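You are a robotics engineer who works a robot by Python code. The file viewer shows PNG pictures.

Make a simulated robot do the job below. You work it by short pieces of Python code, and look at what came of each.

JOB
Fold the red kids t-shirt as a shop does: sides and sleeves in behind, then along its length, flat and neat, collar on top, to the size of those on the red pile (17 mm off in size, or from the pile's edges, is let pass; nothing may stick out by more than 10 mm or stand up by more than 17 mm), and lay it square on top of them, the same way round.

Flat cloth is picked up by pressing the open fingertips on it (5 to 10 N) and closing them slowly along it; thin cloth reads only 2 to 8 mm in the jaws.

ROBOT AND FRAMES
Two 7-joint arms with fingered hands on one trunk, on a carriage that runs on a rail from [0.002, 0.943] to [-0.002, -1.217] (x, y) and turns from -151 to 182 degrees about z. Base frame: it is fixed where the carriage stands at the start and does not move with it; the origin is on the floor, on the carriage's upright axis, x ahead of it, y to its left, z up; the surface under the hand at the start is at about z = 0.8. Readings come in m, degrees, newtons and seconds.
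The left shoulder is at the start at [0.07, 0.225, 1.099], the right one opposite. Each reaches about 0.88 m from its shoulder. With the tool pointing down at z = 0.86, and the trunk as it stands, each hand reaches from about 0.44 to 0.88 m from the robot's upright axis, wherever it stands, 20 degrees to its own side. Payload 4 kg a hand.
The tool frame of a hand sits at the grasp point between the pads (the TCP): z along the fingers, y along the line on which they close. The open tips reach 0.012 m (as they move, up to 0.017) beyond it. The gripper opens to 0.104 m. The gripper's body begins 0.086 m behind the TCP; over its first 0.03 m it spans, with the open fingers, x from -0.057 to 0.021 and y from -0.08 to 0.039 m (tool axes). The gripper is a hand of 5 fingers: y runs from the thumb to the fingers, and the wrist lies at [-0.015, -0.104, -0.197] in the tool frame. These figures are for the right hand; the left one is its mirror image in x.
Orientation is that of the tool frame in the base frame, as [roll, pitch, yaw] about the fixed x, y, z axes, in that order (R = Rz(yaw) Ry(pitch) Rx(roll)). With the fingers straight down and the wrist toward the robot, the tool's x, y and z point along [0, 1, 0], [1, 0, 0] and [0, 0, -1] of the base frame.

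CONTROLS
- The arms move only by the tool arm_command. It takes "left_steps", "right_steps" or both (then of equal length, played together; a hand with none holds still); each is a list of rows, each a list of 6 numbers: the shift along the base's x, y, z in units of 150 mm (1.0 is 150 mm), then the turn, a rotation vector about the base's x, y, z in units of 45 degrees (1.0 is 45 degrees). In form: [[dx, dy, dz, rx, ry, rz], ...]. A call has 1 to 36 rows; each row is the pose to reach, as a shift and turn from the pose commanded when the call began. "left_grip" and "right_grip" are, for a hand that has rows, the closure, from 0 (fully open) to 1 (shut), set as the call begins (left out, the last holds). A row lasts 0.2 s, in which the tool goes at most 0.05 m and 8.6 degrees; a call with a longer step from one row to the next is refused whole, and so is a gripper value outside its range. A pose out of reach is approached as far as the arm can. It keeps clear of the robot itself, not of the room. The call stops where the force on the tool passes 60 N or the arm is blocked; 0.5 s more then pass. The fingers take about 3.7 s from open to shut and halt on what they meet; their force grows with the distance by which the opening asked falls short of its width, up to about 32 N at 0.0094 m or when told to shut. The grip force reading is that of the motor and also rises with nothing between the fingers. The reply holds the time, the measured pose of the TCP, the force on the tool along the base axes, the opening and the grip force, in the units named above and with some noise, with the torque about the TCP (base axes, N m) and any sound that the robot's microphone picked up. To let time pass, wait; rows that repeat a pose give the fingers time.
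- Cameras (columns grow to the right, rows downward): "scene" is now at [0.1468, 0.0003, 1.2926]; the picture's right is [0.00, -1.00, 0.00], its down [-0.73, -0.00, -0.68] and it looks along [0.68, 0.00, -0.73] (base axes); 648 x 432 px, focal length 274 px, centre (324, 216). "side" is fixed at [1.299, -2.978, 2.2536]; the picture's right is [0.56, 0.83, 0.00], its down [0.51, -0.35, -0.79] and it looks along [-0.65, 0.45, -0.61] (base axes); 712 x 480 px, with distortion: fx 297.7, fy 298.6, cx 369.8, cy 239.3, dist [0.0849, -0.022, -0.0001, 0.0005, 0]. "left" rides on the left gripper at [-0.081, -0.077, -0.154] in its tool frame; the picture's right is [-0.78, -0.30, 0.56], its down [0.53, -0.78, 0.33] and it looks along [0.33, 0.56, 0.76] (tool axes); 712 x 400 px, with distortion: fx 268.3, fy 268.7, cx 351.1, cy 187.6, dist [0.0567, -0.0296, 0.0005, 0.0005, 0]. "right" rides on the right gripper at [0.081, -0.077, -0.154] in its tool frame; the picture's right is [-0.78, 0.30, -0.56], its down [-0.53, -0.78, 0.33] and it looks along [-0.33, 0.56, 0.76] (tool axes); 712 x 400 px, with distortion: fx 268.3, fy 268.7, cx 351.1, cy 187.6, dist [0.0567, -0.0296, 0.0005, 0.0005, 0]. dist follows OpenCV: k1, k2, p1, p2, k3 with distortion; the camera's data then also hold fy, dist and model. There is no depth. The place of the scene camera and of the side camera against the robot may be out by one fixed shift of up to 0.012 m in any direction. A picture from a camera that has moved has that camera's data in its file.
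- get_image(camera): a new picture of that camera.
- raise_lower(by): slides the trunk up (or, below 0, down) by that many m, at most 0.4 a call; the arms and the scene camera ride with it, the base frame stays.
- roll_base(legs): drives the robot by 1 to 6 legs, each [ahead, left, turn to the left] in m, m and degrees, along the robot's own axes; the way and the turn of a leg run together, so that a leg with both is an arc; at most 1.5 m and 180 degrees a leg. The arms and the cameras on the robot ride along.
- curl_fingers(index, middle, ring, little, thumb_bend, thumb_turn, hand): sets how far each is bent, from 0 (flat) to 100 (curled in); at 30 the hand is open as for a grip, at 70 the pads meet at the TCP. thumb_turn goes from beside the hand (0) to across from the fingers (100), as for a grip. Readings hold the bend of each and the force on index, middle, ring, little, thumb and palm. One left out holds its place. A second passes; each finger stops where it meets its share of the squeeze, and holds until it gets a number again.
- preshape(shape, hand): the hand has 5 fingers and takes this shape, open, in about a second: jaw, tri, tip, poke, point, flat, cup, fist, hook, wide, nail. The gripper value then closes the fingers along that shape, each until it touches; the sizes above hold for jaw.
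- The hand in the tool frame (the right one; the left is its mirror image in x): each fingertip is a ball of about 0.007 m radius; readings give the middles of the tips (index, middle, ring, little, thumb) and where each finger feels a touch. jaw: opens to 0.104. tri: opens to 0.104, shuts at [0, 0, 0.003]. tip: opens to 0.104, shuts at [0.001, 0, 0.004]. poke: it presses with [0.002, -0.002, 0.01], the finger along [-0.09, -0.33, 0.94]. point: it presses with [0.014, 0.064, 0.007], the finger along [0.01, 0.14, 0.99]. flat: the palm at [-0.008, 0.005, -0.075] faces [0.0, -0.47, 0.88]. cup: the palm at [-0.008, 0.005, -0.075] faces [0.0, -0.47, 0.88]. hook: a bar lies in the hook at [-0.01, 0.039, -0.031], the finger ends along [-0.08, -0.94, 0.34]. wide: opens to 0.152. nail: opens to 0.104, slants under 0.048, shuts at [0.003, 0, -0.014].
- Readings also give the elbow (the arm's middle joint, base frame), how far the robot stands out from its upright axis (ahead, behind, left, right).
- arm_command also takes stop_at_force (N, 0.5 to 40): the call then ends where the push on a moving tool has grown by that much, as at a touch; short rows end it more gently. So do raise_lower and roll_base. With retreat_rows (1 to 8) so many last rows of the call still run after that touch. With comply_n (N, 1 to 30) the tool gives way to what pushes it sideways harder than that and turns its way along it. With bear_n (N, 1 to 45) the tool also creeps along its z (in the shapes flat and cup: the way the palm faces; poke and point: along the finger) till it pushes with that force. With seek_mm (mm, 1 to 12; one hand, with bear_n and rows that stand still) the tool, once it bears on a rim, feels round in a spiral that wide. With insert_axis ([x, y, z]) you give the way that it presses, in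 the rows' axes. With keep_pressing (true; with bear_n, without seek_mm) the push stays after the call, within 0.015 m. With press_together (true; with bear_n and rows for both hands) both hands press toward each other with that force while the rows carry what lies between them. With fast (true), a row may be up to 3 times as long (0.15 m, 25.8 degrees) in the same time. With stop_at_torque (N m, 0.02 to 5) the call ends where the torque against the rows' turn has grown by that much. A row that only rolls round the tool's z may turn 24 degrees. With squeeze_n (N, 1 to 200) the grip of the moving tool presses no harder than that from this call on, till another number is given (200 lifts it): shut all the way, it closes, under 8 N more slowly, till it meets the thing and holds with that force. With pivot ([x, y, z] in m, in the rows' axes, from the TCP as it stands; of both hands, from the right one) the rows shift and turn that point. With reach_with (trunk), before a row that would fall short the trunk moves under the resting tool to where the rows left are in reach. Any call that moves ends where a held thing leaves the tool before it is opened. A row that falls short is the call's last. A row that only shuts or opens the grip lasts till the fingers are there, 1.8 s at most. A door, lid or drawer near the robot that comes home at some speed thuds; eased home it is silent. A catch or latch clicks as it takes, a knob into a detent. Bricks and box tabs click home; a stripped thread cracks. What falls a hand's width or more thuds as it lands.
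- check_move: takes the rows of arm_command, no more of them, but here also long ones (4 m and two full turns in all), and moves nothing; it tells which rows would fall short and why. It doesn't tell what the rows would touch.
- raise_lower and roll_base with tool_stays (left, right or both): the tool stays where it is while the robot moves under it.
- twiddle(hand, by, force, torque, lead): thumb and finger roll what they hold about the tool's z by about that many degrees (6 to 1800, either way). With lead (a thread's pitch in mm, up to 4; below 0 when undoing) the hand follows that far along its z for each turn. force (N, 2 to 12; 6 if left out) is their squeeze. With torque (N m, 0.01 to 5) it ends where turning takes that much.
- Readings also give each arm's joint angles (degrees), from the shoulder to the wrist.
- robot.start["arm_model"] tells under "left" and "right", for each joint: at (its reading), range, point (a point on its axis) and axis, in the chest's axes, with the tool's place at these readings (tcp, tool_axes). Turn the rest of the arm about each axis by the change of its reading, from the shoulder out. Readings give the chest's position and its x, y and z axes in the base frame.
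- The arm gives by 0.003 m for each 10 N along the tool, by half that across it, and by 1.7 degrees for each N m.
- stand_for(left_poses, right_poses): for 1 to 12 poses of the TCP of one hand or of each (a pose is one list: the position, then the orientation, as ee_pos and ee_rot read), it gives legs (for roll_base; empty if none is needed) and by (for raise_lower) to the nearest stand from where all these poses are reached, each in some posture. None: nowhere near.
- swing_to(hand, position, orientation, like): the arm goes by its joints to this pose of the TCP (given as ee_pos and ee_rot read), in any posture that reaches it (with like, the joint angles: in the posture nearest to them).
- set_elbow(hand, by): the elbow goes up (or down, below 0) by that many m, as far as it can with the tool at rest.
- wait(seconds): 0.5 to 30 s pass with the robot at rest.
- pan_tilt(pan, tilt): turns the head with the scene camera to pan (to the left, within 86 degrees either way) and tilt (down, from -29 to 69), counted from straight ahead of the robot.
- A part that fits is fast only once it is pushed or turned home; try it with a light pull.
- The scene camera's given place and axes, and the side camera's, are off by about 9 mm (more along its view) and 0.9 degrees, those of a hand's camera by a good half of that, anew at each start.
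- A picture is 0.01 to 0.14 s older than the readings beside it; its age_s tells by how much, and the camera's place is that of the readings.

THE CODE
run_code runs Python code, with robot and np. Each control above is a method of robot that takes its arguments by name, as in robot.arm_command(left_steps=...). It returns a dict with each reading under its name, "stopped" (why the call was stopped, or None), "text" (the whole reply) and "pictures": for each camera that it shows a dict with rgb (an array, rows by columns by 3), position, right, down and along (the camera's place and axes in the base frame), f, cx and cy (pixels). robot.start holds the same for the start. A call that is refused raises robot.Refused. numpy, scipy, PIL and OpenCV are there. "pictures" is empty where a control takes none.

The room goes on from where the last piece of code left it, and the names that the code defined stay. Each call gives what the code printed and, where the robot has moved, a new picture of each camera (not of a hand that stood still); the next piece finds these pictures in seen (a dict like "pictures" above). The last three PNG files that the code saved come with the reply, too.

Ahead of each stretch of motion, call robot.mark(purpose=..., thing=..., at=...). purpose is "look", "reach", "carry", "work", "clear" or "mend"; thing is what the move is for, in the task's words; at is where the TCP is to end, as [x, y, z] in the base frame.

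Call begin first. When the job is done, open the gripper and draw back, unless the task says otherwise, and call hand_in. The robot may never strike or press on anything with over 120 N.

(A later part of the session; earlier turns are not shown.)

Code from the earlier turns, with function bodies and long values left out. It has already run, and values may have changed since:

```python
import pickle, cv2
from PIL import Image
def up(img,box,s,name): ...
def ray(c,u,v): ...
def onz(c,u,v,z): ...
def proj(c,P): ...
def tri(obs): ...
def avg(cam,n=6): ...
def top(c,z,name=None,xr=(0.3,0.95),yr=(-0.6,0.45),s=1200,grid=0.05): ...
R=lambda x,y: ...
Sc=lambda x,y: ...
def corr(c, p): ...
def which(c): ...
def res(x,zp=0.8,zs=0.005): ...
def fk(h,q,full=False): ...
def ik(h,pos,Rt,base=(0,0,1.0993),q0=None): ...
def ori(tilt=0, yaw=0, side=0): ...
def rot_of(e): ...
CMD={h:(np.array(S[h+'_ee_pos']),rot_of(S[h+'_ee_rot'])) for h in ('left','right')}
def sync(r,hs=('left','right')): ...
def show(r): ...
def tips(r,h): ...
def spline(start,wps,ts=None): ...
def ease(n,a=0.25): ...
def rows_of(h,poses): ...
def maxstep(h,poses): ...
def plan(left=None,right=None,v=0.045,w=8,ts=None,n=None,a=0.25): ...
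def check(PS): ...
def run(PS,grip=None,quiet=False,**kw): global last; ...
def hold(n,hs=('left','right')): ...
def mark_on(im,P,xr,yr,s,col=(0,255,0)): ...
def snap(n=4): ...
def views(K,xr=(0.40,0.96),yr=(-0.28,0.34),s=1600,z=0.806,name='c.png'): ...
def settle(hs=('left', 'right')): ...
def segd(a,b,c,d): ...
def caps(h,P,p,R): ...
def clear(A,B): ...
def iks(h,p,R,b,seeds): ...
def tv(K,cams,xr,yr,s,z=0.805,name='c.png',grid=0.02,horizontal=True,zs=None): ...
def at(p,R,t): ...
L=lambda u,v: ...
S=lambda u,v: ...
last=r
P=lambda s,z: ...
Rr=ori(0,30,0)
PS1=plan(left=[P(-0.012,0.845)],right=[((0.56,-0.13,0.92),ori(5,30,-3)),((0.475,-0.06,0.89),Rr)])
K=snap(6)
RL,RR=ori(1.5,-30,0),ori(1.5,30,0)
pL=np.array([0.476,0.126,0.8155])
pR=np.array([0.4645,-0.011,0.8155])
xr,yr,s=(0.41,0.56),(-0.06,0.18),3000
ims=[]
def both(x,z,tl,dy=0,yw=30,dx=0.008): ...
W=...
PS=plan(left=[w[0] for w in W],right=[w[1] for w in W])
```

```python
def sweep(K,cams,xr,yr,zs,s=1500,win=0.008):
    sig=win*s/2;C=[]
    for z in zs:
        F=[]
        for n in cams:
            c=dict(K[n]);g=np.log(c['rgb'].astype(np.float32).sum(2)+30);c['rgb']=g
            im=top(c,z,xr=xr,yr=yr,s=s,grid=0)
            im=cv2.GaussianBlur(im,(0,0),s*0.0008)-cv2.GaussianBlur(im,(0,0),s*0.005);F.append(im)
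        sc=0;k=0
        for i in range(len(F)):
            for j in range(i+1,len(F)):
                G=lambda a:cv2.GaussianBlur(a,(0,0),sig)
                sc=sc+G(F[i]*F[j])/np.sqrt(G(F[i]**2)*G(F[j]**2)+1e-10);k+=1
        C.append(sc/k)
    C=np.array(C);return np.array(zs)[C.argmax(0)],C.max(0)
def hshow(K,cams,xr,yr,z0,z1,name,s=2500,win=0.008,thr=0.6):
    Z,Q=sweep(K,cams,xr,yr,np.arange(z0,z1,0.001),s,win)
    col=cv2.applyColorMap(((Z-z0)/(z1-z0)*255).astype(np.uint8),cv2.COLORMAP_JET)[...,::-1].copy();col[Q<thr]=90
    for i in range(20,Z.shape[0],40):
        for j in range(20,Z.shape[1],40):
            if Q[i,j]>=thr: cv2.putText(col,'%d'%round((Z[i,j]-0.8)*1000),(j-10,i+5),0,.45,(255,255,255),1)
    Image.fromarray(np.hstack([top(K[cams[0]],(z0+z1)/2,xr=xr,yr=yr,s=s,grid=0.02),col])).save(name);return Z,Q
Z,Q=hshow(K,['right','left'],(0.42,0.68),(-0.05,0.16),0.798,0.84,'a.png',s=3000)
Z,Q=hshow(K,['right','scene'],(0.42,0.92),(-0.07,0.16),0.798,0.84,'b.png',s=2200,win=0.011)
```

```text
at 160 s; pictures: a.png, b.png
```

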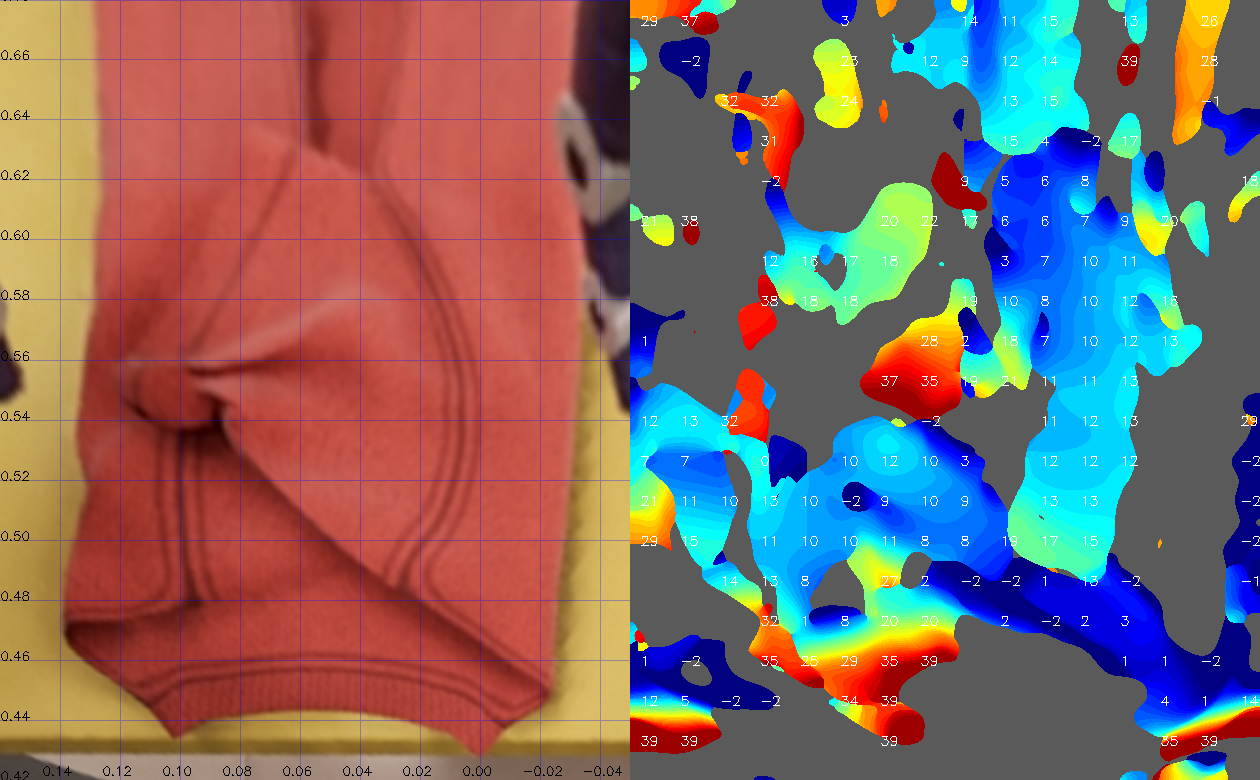

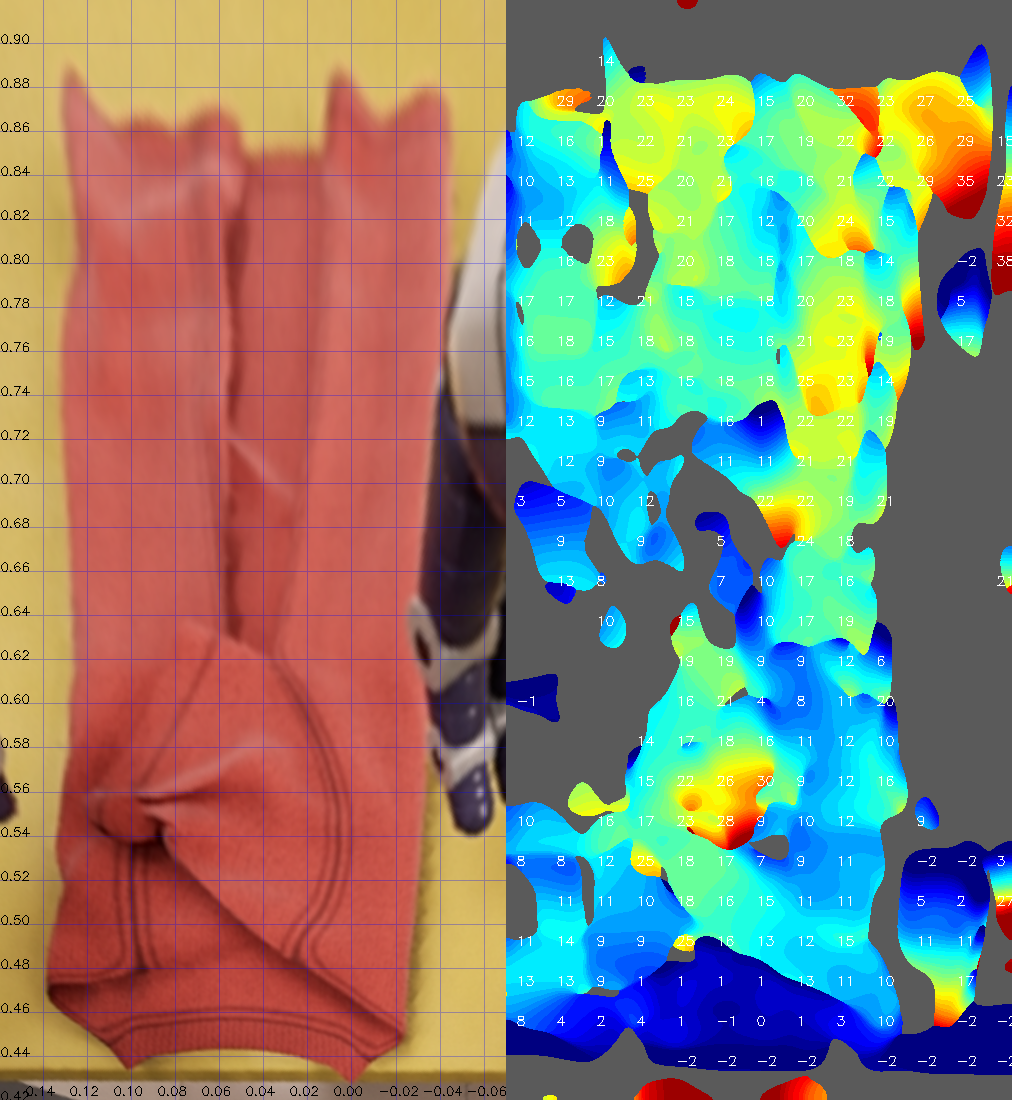

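```python
Rl=ori(1,-28,0);d=np.array([np.cos(np.radians(28)),-np.sin(np.radians(28)),0])
p=np.array([0.5555,0.0915,0.8195])
robot.mark(purpose='work',thing='right sleeve of the red kids t-shirt',at=list(p-0.010*d))
PS=plan(left=[(p+[-0.012,0.006,0.045],Rl),(p+[0,0,0.02],Rl),(p,Rl)],n=8)
run(PS,grip=0.835,quiet=True);print(np.round(tips(last,'left'),4))
run({'left':[(p-d*s_,Rl) for s_ in (0.003,0.006,0.009,0.010,0.010)]},grip=0.57,quiet=True);print(np.round(tips(last,'left'),4),last['left_width'])
robot.mark(purpose='reach',thing='shoulders of the red kids t-shirt',at=list(pL+[0,0,0.04]))
PS=plan(left=[(p-0.010*d+[0,0,0.025],Rl),((0.51,0.115,0.868),RL),(pL+[0,0.004,0.042],RL)],right=[(pR+[0,-0.006,0.042],RR)])
run(PS)
K=snap(4)
tv(K,['scene','left','right'],(0.41,0.70),(-0.07,0.16),2200,z=0.81,name='a.png')
Image.fromarray(np.vstack([K['left']['rgb'],K['right']['rgb']])).resize((1068,1200),Image.BICUBIC).save('b.png')
```

```text
[[0.5667 0.0792 0.8153]
 [0.5749 0.0938 0.8159]
 [0.5837 0.109  0.8185]
 [0.5921 0.1221 0.8317]
 [0.5414 0.0996 0.8164]]
[[0.5711 0.0765 0.8153]
 [0.5797 0.0919 0.8153]
 [0.5879 0.1068 0.8183]
 [0.5959 0.1198 0.8313]
 [0.5195 0.1112 0.8151]] 0.0444
t 165.3 stopped None base [0.0033, 0.0389, -0.6] chest z 1.0966
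left [0.4757, 0.1301, 0.8572] [178.4, 0.0, 59.9] F [0.1, -0.3, 0.2] w 0.0441 gf 0.1 ff [0.0, 0.0, 0.1, 0.1, 0.0, 0.1] q [89, 49, -98, 128, 51, -60, 60]
right [0.4648, -0.0173, 0.8574] [178.8, 0.1, 119.8] F [0.0, -0.2, 0.1] w 0.0384 gf 0.1 ff [0.0, 0.0, 0.1, 0.1, 0.0, 0.0] q [68, 41, -75, 128, 46, -77, 54]
  > left joints allow a turn about the tool's z of: [220.0, -110.0]
  > right joints allow a turn about the tool's z of: [110.0, -220.0]
at 165 s; pictures: scene, right, left, side, a.png, b.png
```

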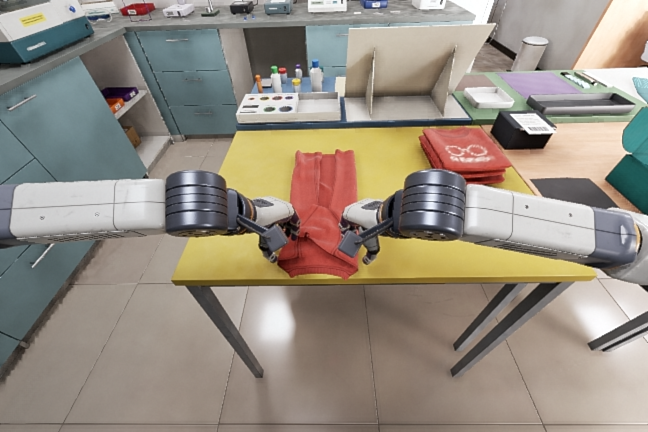

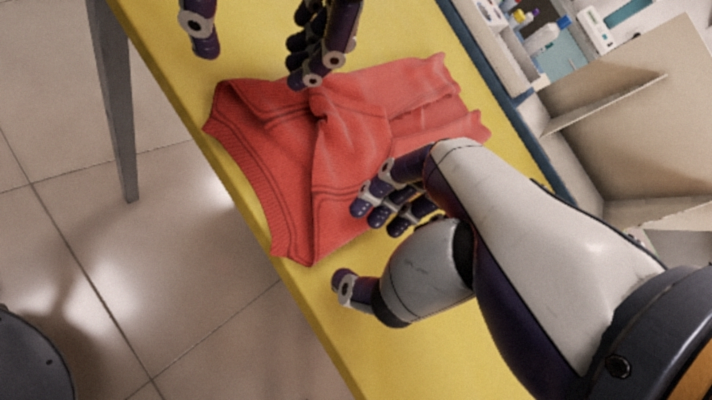

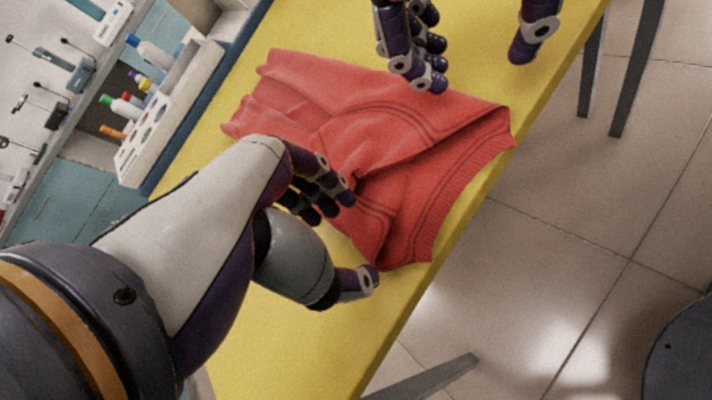

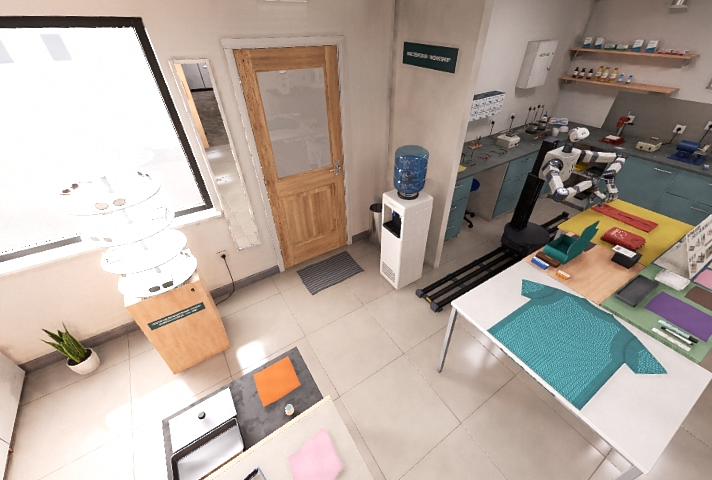

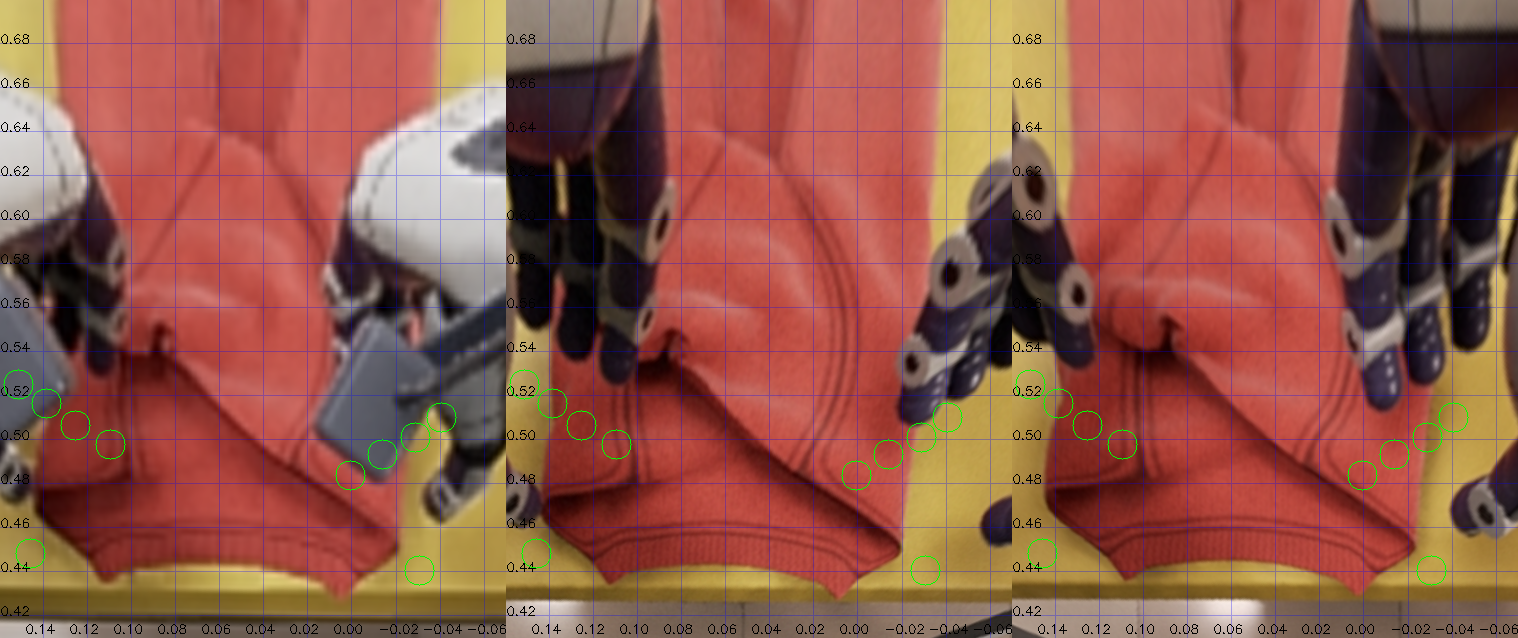

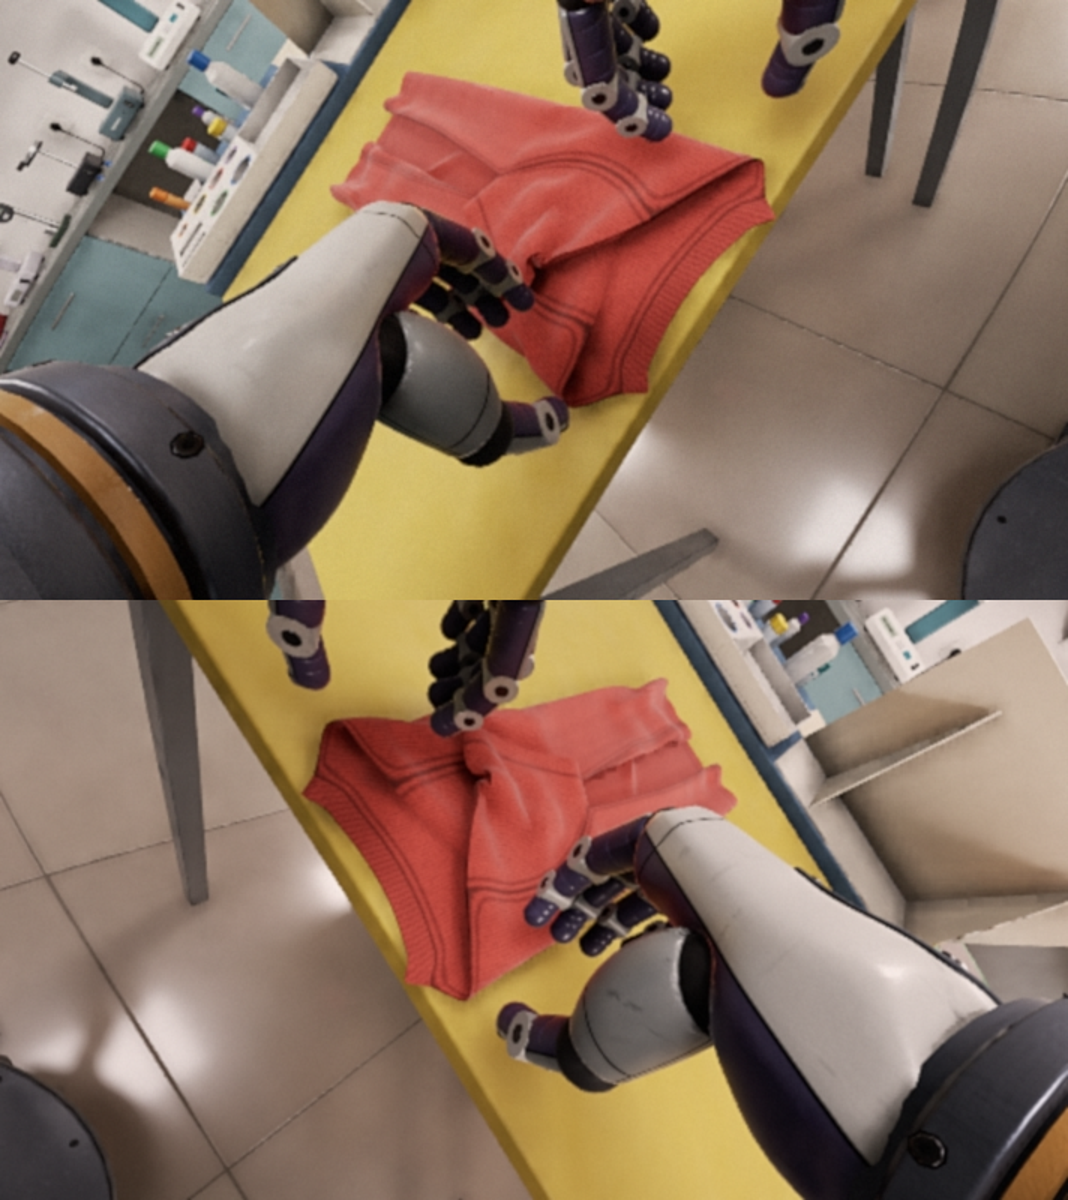

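```python
print(tri([(K['right'],490/1.5,(778-600)/1.5),(K['left'],540/1.5,262/1.5)]))
pL=np.array([0.4765,0.1255,0.8155]);pR=np.array([0.4645,-0.0105,0.8155])
robot.mark(purpose='reach',thing='shoulders of the red kids t-shirt',at=list(pL))
run(plan(left=[(pL+[0,0,0.015],RL),(pL,RL)],right=[(pR+[0,0,0.015],RR),(pR,RR)],n=5),quiet=True)
r=run(hold(4),bear_n=6.5);print(np.round(tips(r,'left'),4),np.round(tips(r,'right'),4))
r=run(hold(10),grip=1.0,bear_n=6.5)
gL,gR=np.array(r['left_ee_pos']),np.array(r['right_ee_pos'])
CMD['left']=(gL-[0,0,0.002],RL);CMD['right']=(gR-[0,0,0.002],RR)
robot.mark(purpose='work',thing='red kids t-shirt, fold along its length',at=[0.462,0.125,0.86])
run(plan(left=[(gL+[-0.002,0,0.015],RL),(gL+[-0.014,-0.0005,0.047],RL)],right=[(gR+[-0.002,0,0.015],RR),(gR+[-0.012,-0.0005,0.047],RR)],n=5))
K=snap(3)
Image.fromarray(np.vstack([K['left']['rgb'],K['right']['rgb']])).resize((1068,1200),Image.BICUBIC).save('b.png')
```

```text
(array([0.53587751, 0.08190327, 0.82079759]), [array([-5. ,  1.8]), array([-3.7, -3.7])])
t 168.3 stopped None base [0.0033, 0.0389, -0.6] chest z 1.0967
left [0.4767, 0.1254, 0.8139] [178.1, -0.1, 59.8] F [-0.3, 0.4, 5.6] w 0.0441 gf 0.0 ff [0.0, 0.0, 0.0, 0.1, 0.0, 0.0] q [83, 47, -100, 126, 43, -58, 62]
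right [0.4645, -0.0104, 0.8147] [178.2, 0.2, 119.9] F [0.2, -0.3, 6.4] w 0.0369 gf 0.1 ff [0.1, 0.0, 0.0, 0.1, 0.0, 0.0] q [63, 40, -78, 126, 39, -73, 55]
  > left joints allow a turn about the tool's z of: [220.0, -110.0]
  > right joints allow a turn about the tool's z of: [110.0, -220.0]
[[0.4989 0.1052 0.8115]
 [0.5073 0.12   0.8113]
 [0.5177 0.1342 0.814 ]
 [0.526  0.1469 0.827 ]
 [0.4496 0.1413 0.8095]] [[ 0.4834  0.0062  0.8116]
 [ 0.4919 -0.007   0.8115]
 [ 0.5007 -0.0217  0.8163]
 [ 0.5096 -0.0339  0.8282]
 [ 0.4406 -0.0239  0.8098]]
t 172.7 stopped None base [0.0033, 0.0389, -0.6] chest z 1.0966
left [0.477, 0.1251, 0.8152] [178.3, -0.1, 59.9] F [0.6, 0.2, 6.5] w 0.0 gf 32.1 ff [0.0, 0.0, 0.1, 0.1, 0.1, 0.0] q [83, 47, -100, 126, 44, -58, 62]
right [0.4651, -0.0102, 0.815] [178.3, -0.2, 119.9] F [0.0, 0.0, 6.8] w 0.0 gf 31.8 ff [0.1, 0.0, 0.0, 0.1, 0.0, 0.0] q [63, 40, -78, 126, 39, -73, 55]
  > left joints allow a turn about the tool's z of: [220.0, -110.0]
  > right joints allow a turn about the tool's z of: [110.0, -220.0]
t 174.3 stopped None base [0.0033, 0.0389, -0.6] chest z 1.0966
left [0.4629, 0.1254, 0.8605] [178.6, 0.0, 59.9] F [0.2, -0.4, -0.1] w 0.0 gf 32.0 ff [0.1, 0.1, 0.1, 0.1, 0.0, 0.0] q [88, 49, -96, 130, 51, -63, 61]
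right [0.4535, -0.0108, 0.8607] [178.6, -0.1, 119.9] F [0.5, -0.1, 0.0] w 0.0 gf 32.0 ff [0.0, 0.1, 0.0, 0.0, 0.1, 0.0] q [67, 40, -74, 130, 46, -79, 56]
  > left joints allow a turn about the tool's z of: [220.0, -110.0]
  > right joints allow a turn about the tool's z of: [110.0, -220.0]
at 174 s; pictures: scene, right, left, side, b.png
```

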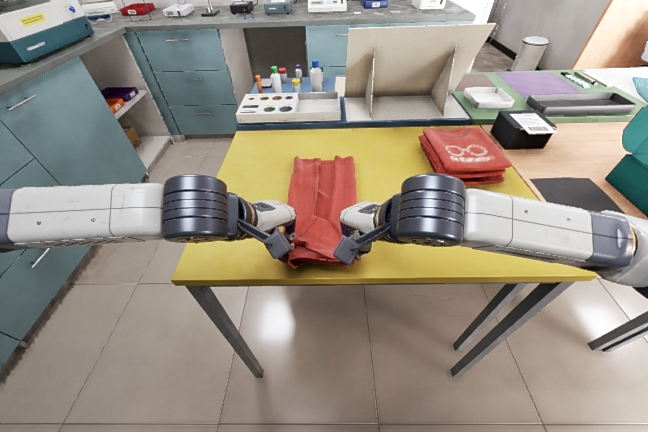

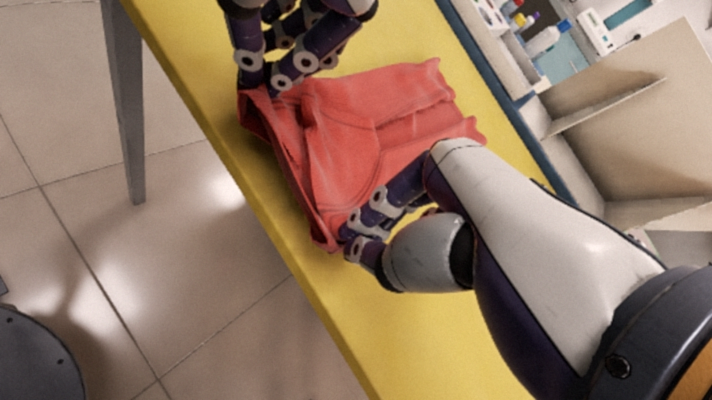

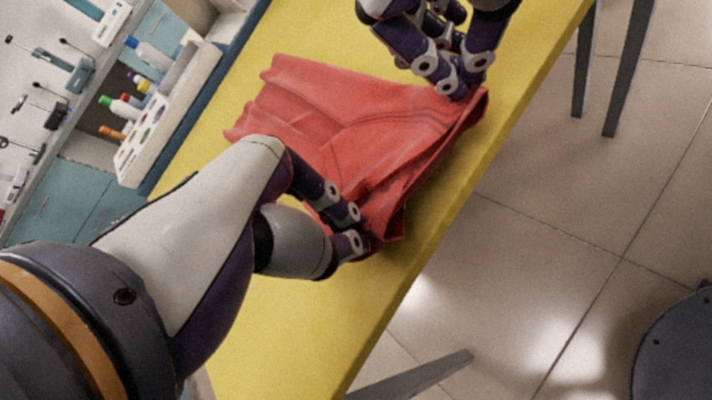

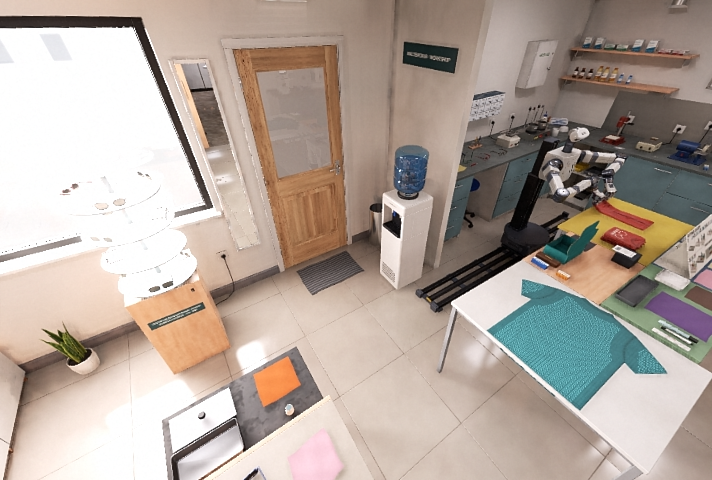

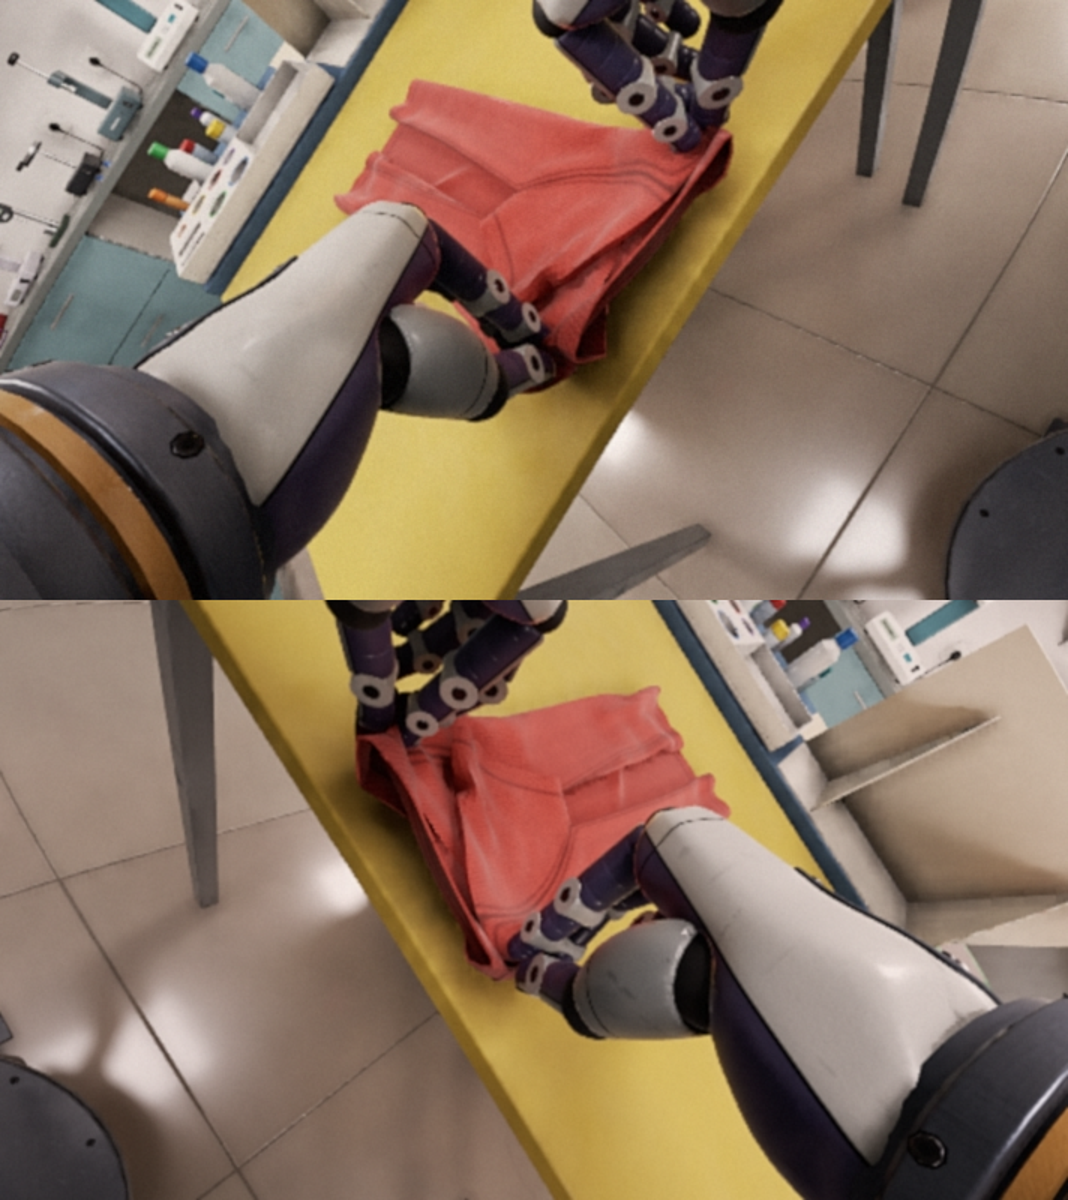

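```python
K=snap(5)
up(K['right']['rgb'],(210,50,400,280),5,'a.png')
up(K['left']['rgb'],(310,50,520,280),5,'b.png')
tv(K,['scene','right'],(0.41,0.93),(-0.08,0.18),2000,z=0.806,name='c.png')
```

```text
at 174 s; pictures: a.png, b.png, c.png
```

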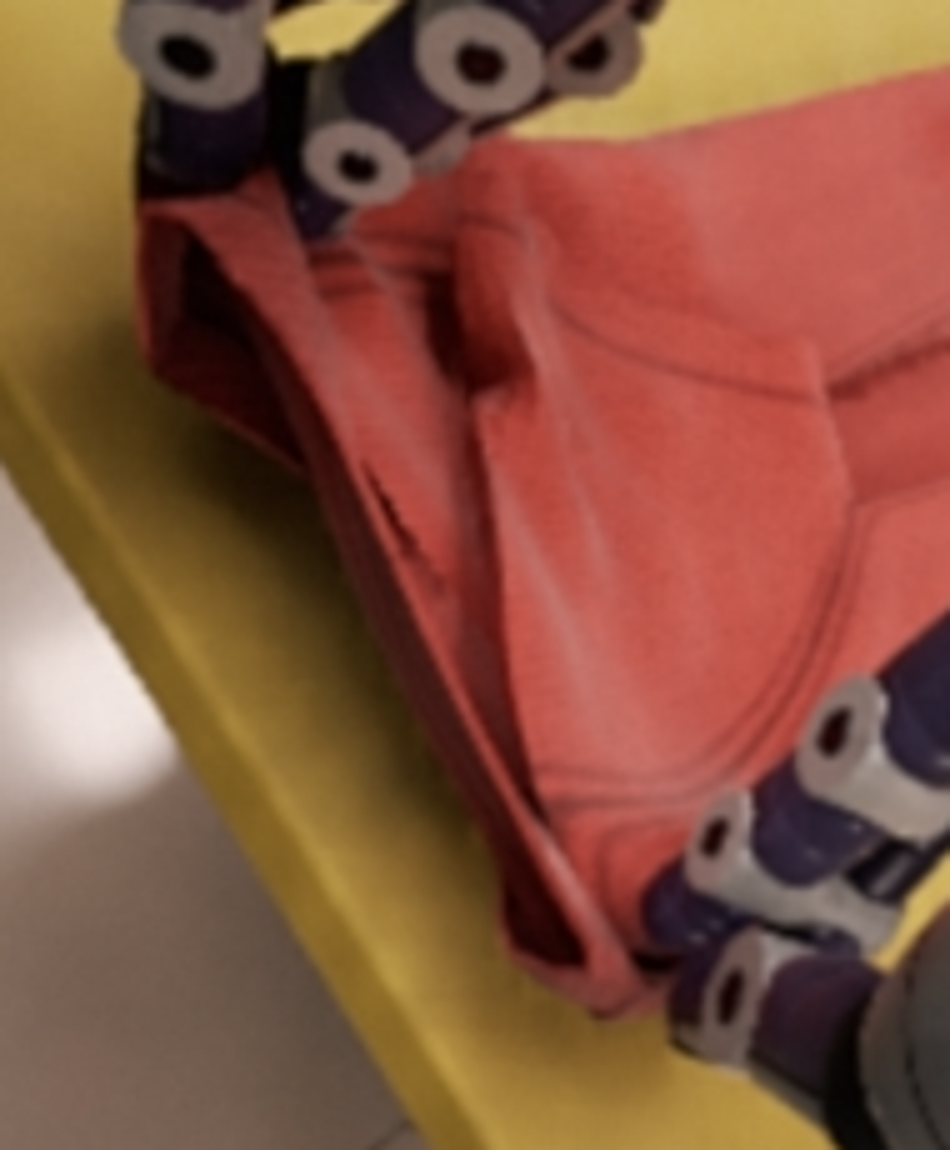

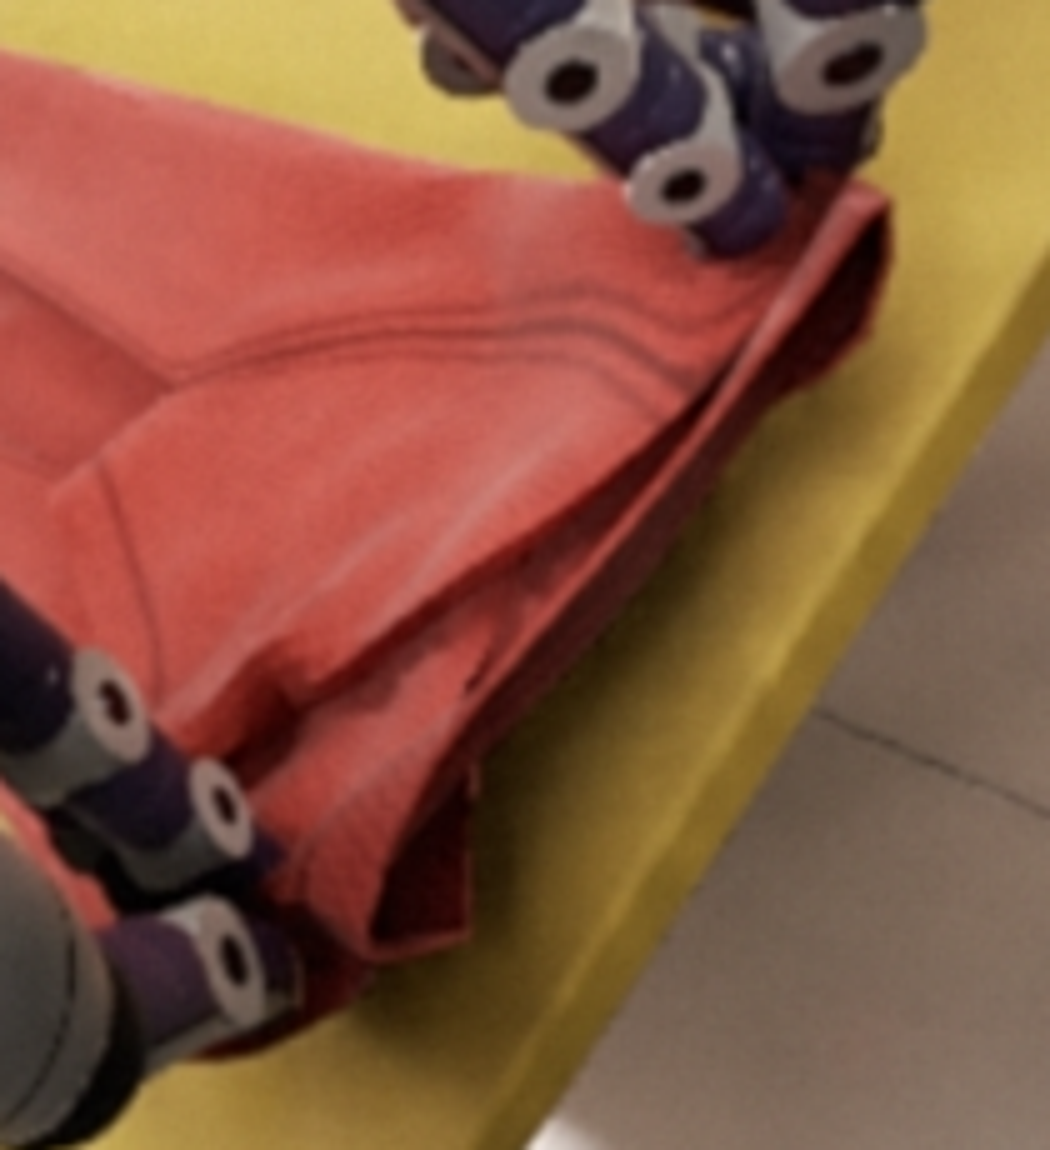

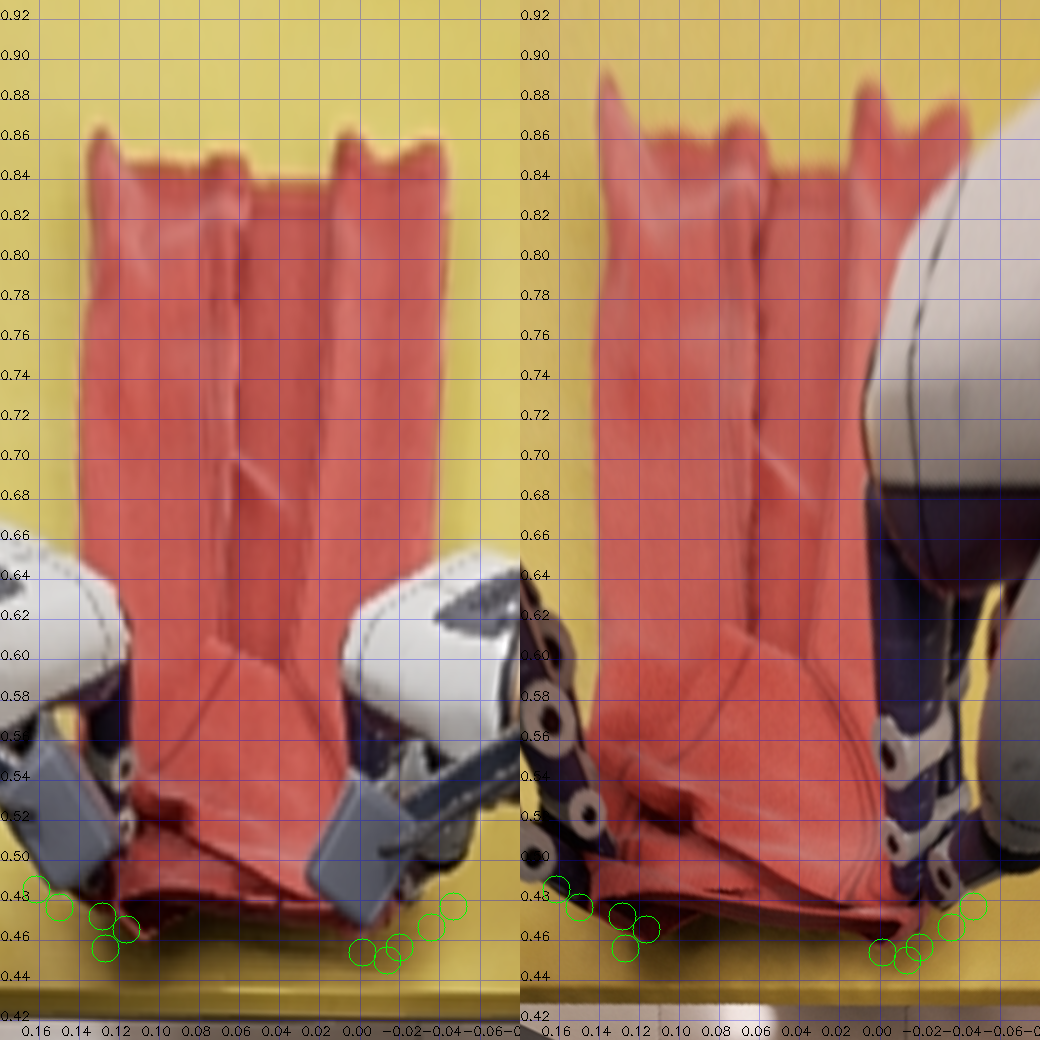

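```python
def both(x,z,tl,dy=0,yw=30,dx=0.009):
    return ((x+dx/2,0.1254+dy,z),ori(tl,-yw,0)),((x-dx/2,-0.0108+dy,z),ori(tl,yw,0))
W=[both(0.442,0.90,1,-0.001),both(0.440,0.94,0,-0.002),both(0.49,0.948,-2,-0.004),both(0.55,0.93,-6,-0.006),both(0.61,0.905,-10,-0.008)]
PS=plan(left=[w[0] for w in W],right=[w[1] for w in W],v=0.022);check(PS)
robot.mark(purpose='work',thing='red kids t-shirt, fold along its length',at=list(W[-1][0][0]))
run(PS)
K=snap(4)
Image.fromarray(np.vstack([K['left']['rgb'],K['right']['rgb']])).resize((1068,1200),Image.BICUBIC).save('b.png')
tv(K,['scene','left','right'],(0.48,0.86),(-0.08,0.18),2000,z=0.806,name='c.png')
```

```text
19 rows: every row is in reach
left fingertips at the last pose, as now bent (base frame): [[0.615, 0.109, 0.898], [0.622, 0.121, 0.899], [0.627, 0.143, 0.903], [0.638, 0.154, 0.915], [0.606, 0.12, 0.901]]
right fingertips at the last pose, as now bent (base frame): [[0.605, -0.01, 0.897], [0.608, -0.028, 0.903], [0.618, -0.044, 0.903], [0.63, -0.054, 0.915], [0.601, -0.023, 0.901]]
t 178.7 stopped None base [0.0033, 0.0389, -0.6] chest z 1.0962
left [0.6145, 0.1178, 0.9033] [-170.0, 0.2, 59.8] F [-0.1, -0.4, -0.4] w 0.0 gf 32.4 ff [0.0, 0.1, 0.1, 0.1, 0.0, 0.0] q [94, 31, -92, 88, 80, -66, 30]
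right [0.6055, -0.0191, 0.9033] [-170.1, -0.2, 120.0] F [0.1, 0.1, 0.1] w 0.0 gf 31.8 ff [0.0, 0.0, 0.1, 0.0, 0.0, 0.0] q [79, 27, -70, 89, 67, -80, 29]
  > left joints allow a turn about the tool's z of: [100.0, -90.0]
  > right joints allow a turn about the tool's z of: [90.0, -100.0]
at 179 s; pictures: scene, right, left, side, b.png, c.png
```

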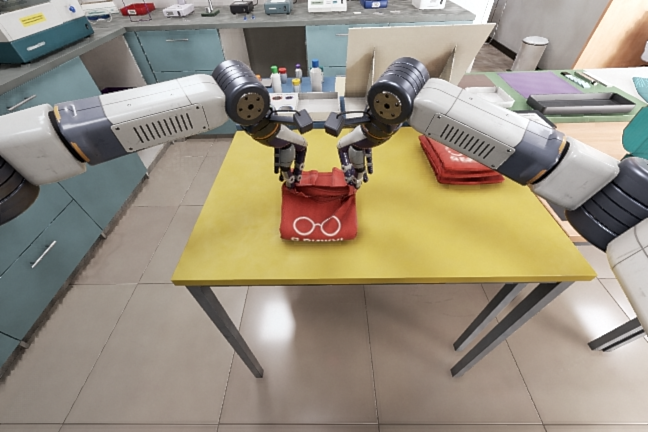

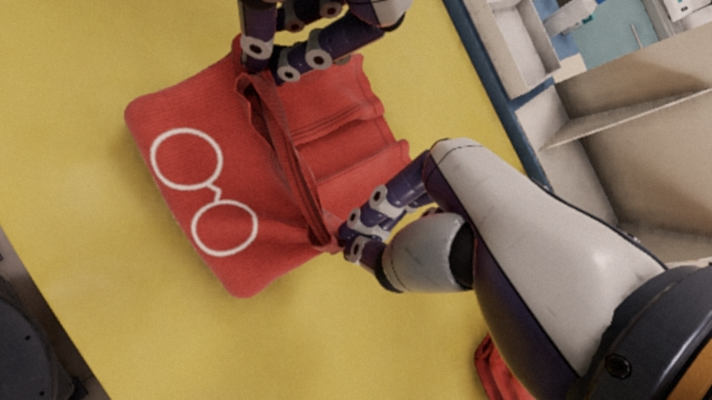

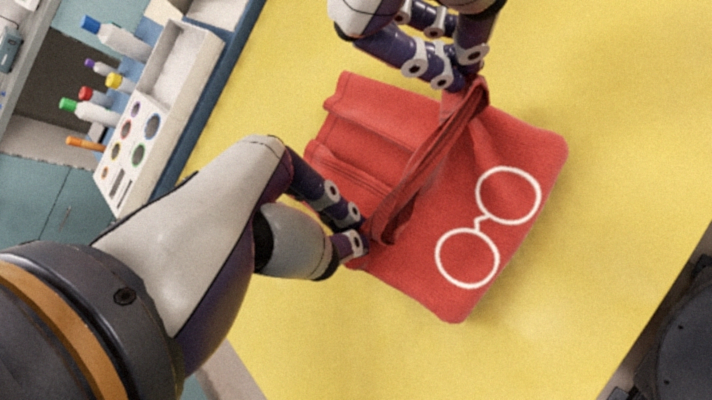

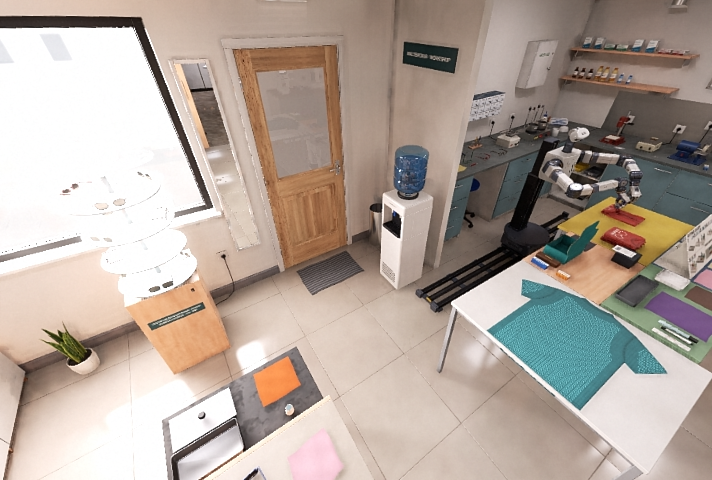

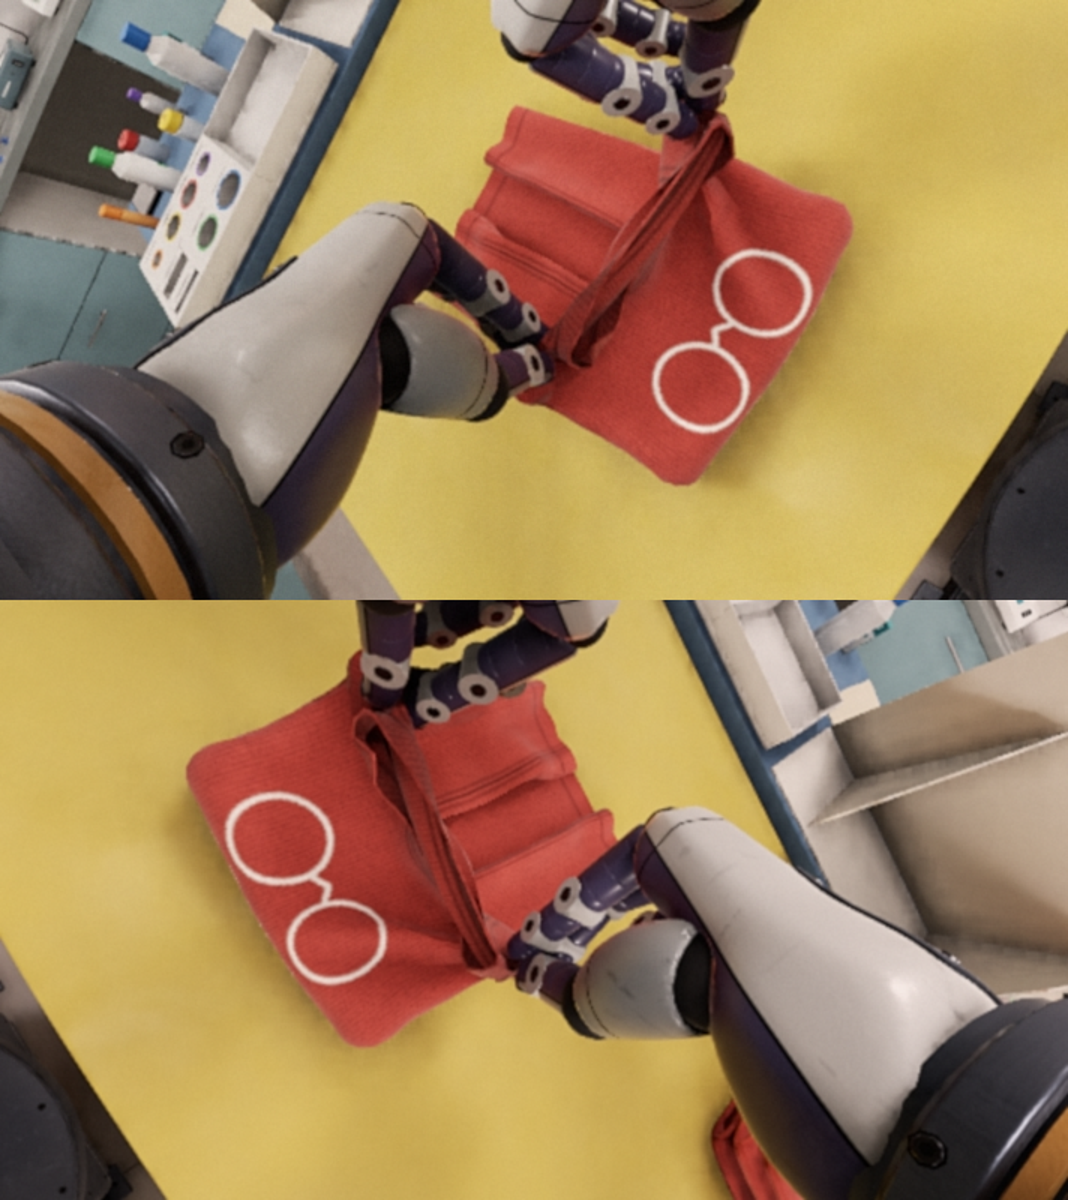

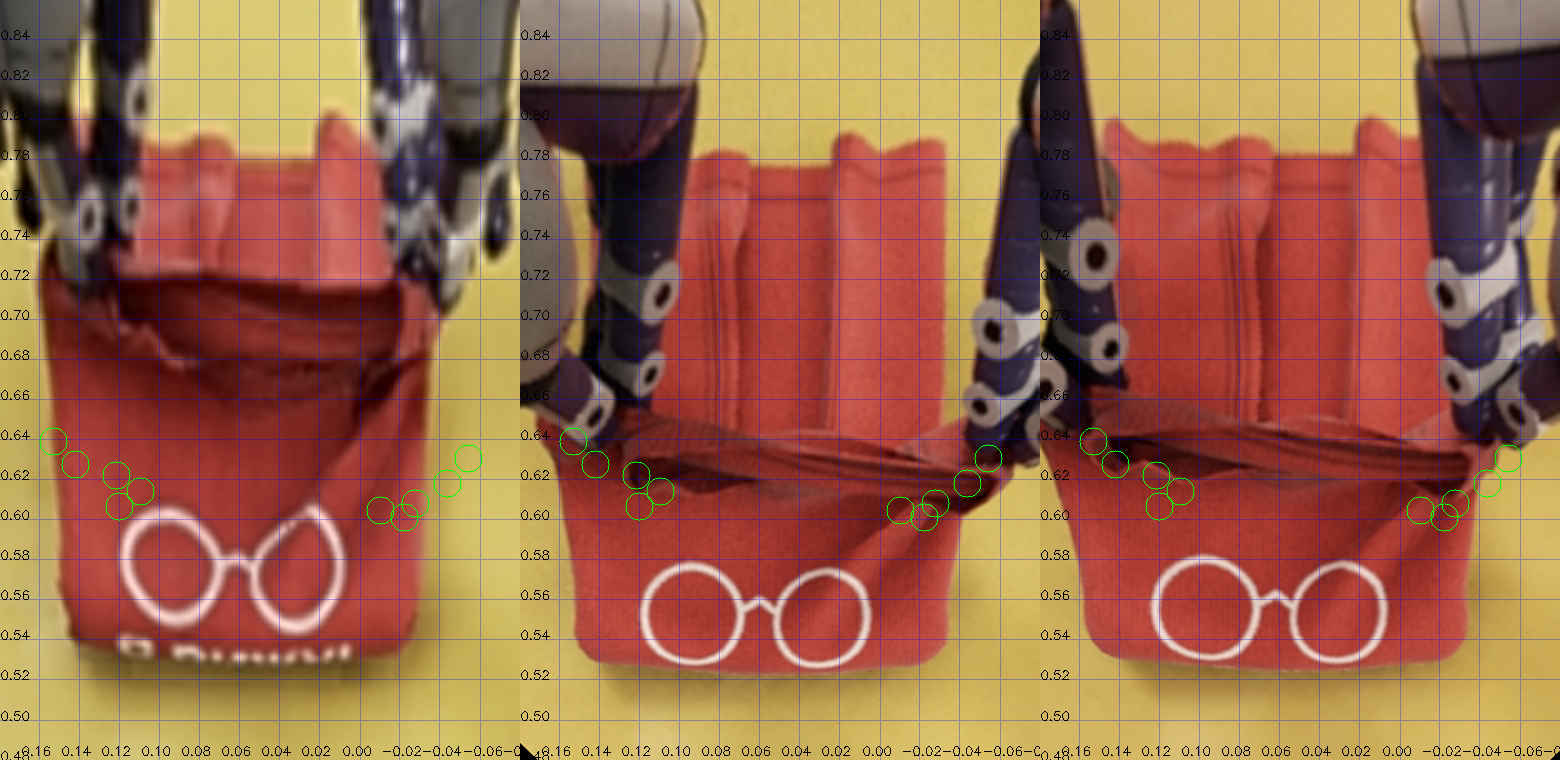

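```python
W=[both(0.67,0.876,-12,-0.007),both(0.73,0.843,-13,-0.005,dx=0.008)]
PS=plan(left=[w[0] for w in W],right=[w[1] for w in W],v=0.02);check(PS)
robot.mark(purpose='work',thing='red kids t-shirt, fold along its length',at=list(W[-1][0][0]))
run(PS)
K=snap(4)
Image.fromarray(np.vstack([K['left']['rgb'],K['right']['rgb']])).resize((1068,1200),Image.BICUBIC).save('b.png')
tv(K,['scene','left','right'],(0.50,0.84),(-0.08,0.18),2000,z=0.82,name='c.png')
```

```text
9 rows: every row is in reach
left fingertips at the last pose, as now bent (base frame): [[0.734, 0.113, 0.836], [0.742, 0.124, 0.836], [0.747, 0.146, 0.841], [0.758, 0.156, 0.853], [0.725, 0.124, 0.839]]
right fingertips at the last pose, as now bent (base frame): [[0.725, -0.007, 0.835], [0.728, -0.025, 0.841], [0.739, -0.041, 0.841], [0.751, -0.051, 0.852], [0.721, -0.02, 0.839]]
t 181.1 stopped None base [0.0033, 0.0389, -0.6] chest z 1.0954
left [0.7333, 0.1208, 0.8415] [-167.0, 0.0, 59.9] F [-0.2, -0.7, 0.1] w 0.0 gf 32.1 ff [0.1, 0.1, 0.1, 0.0, 0.0, 0.1] q [86, 11, -90, 42, 88, -63, 1]
right [0.7261, -0.0162, 0.8414] [-167.3, 0.0, 120.1] F [0.0, 0.2, 0.5] w 0.0 gf 32.1 ff [0.1, 0.0, 0.0, 0.0, 0.1, 0.0] q [79, 8, -70, 44, 68, -70, 3]
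  > left joints allow a turn about the tool's z of: [20.0, -70.0]
  > right joints allow a turn about the tool's z of: [70.0, -20.0]
at 182 s; pictures: scene, right, left, side, b.png, c.png
```

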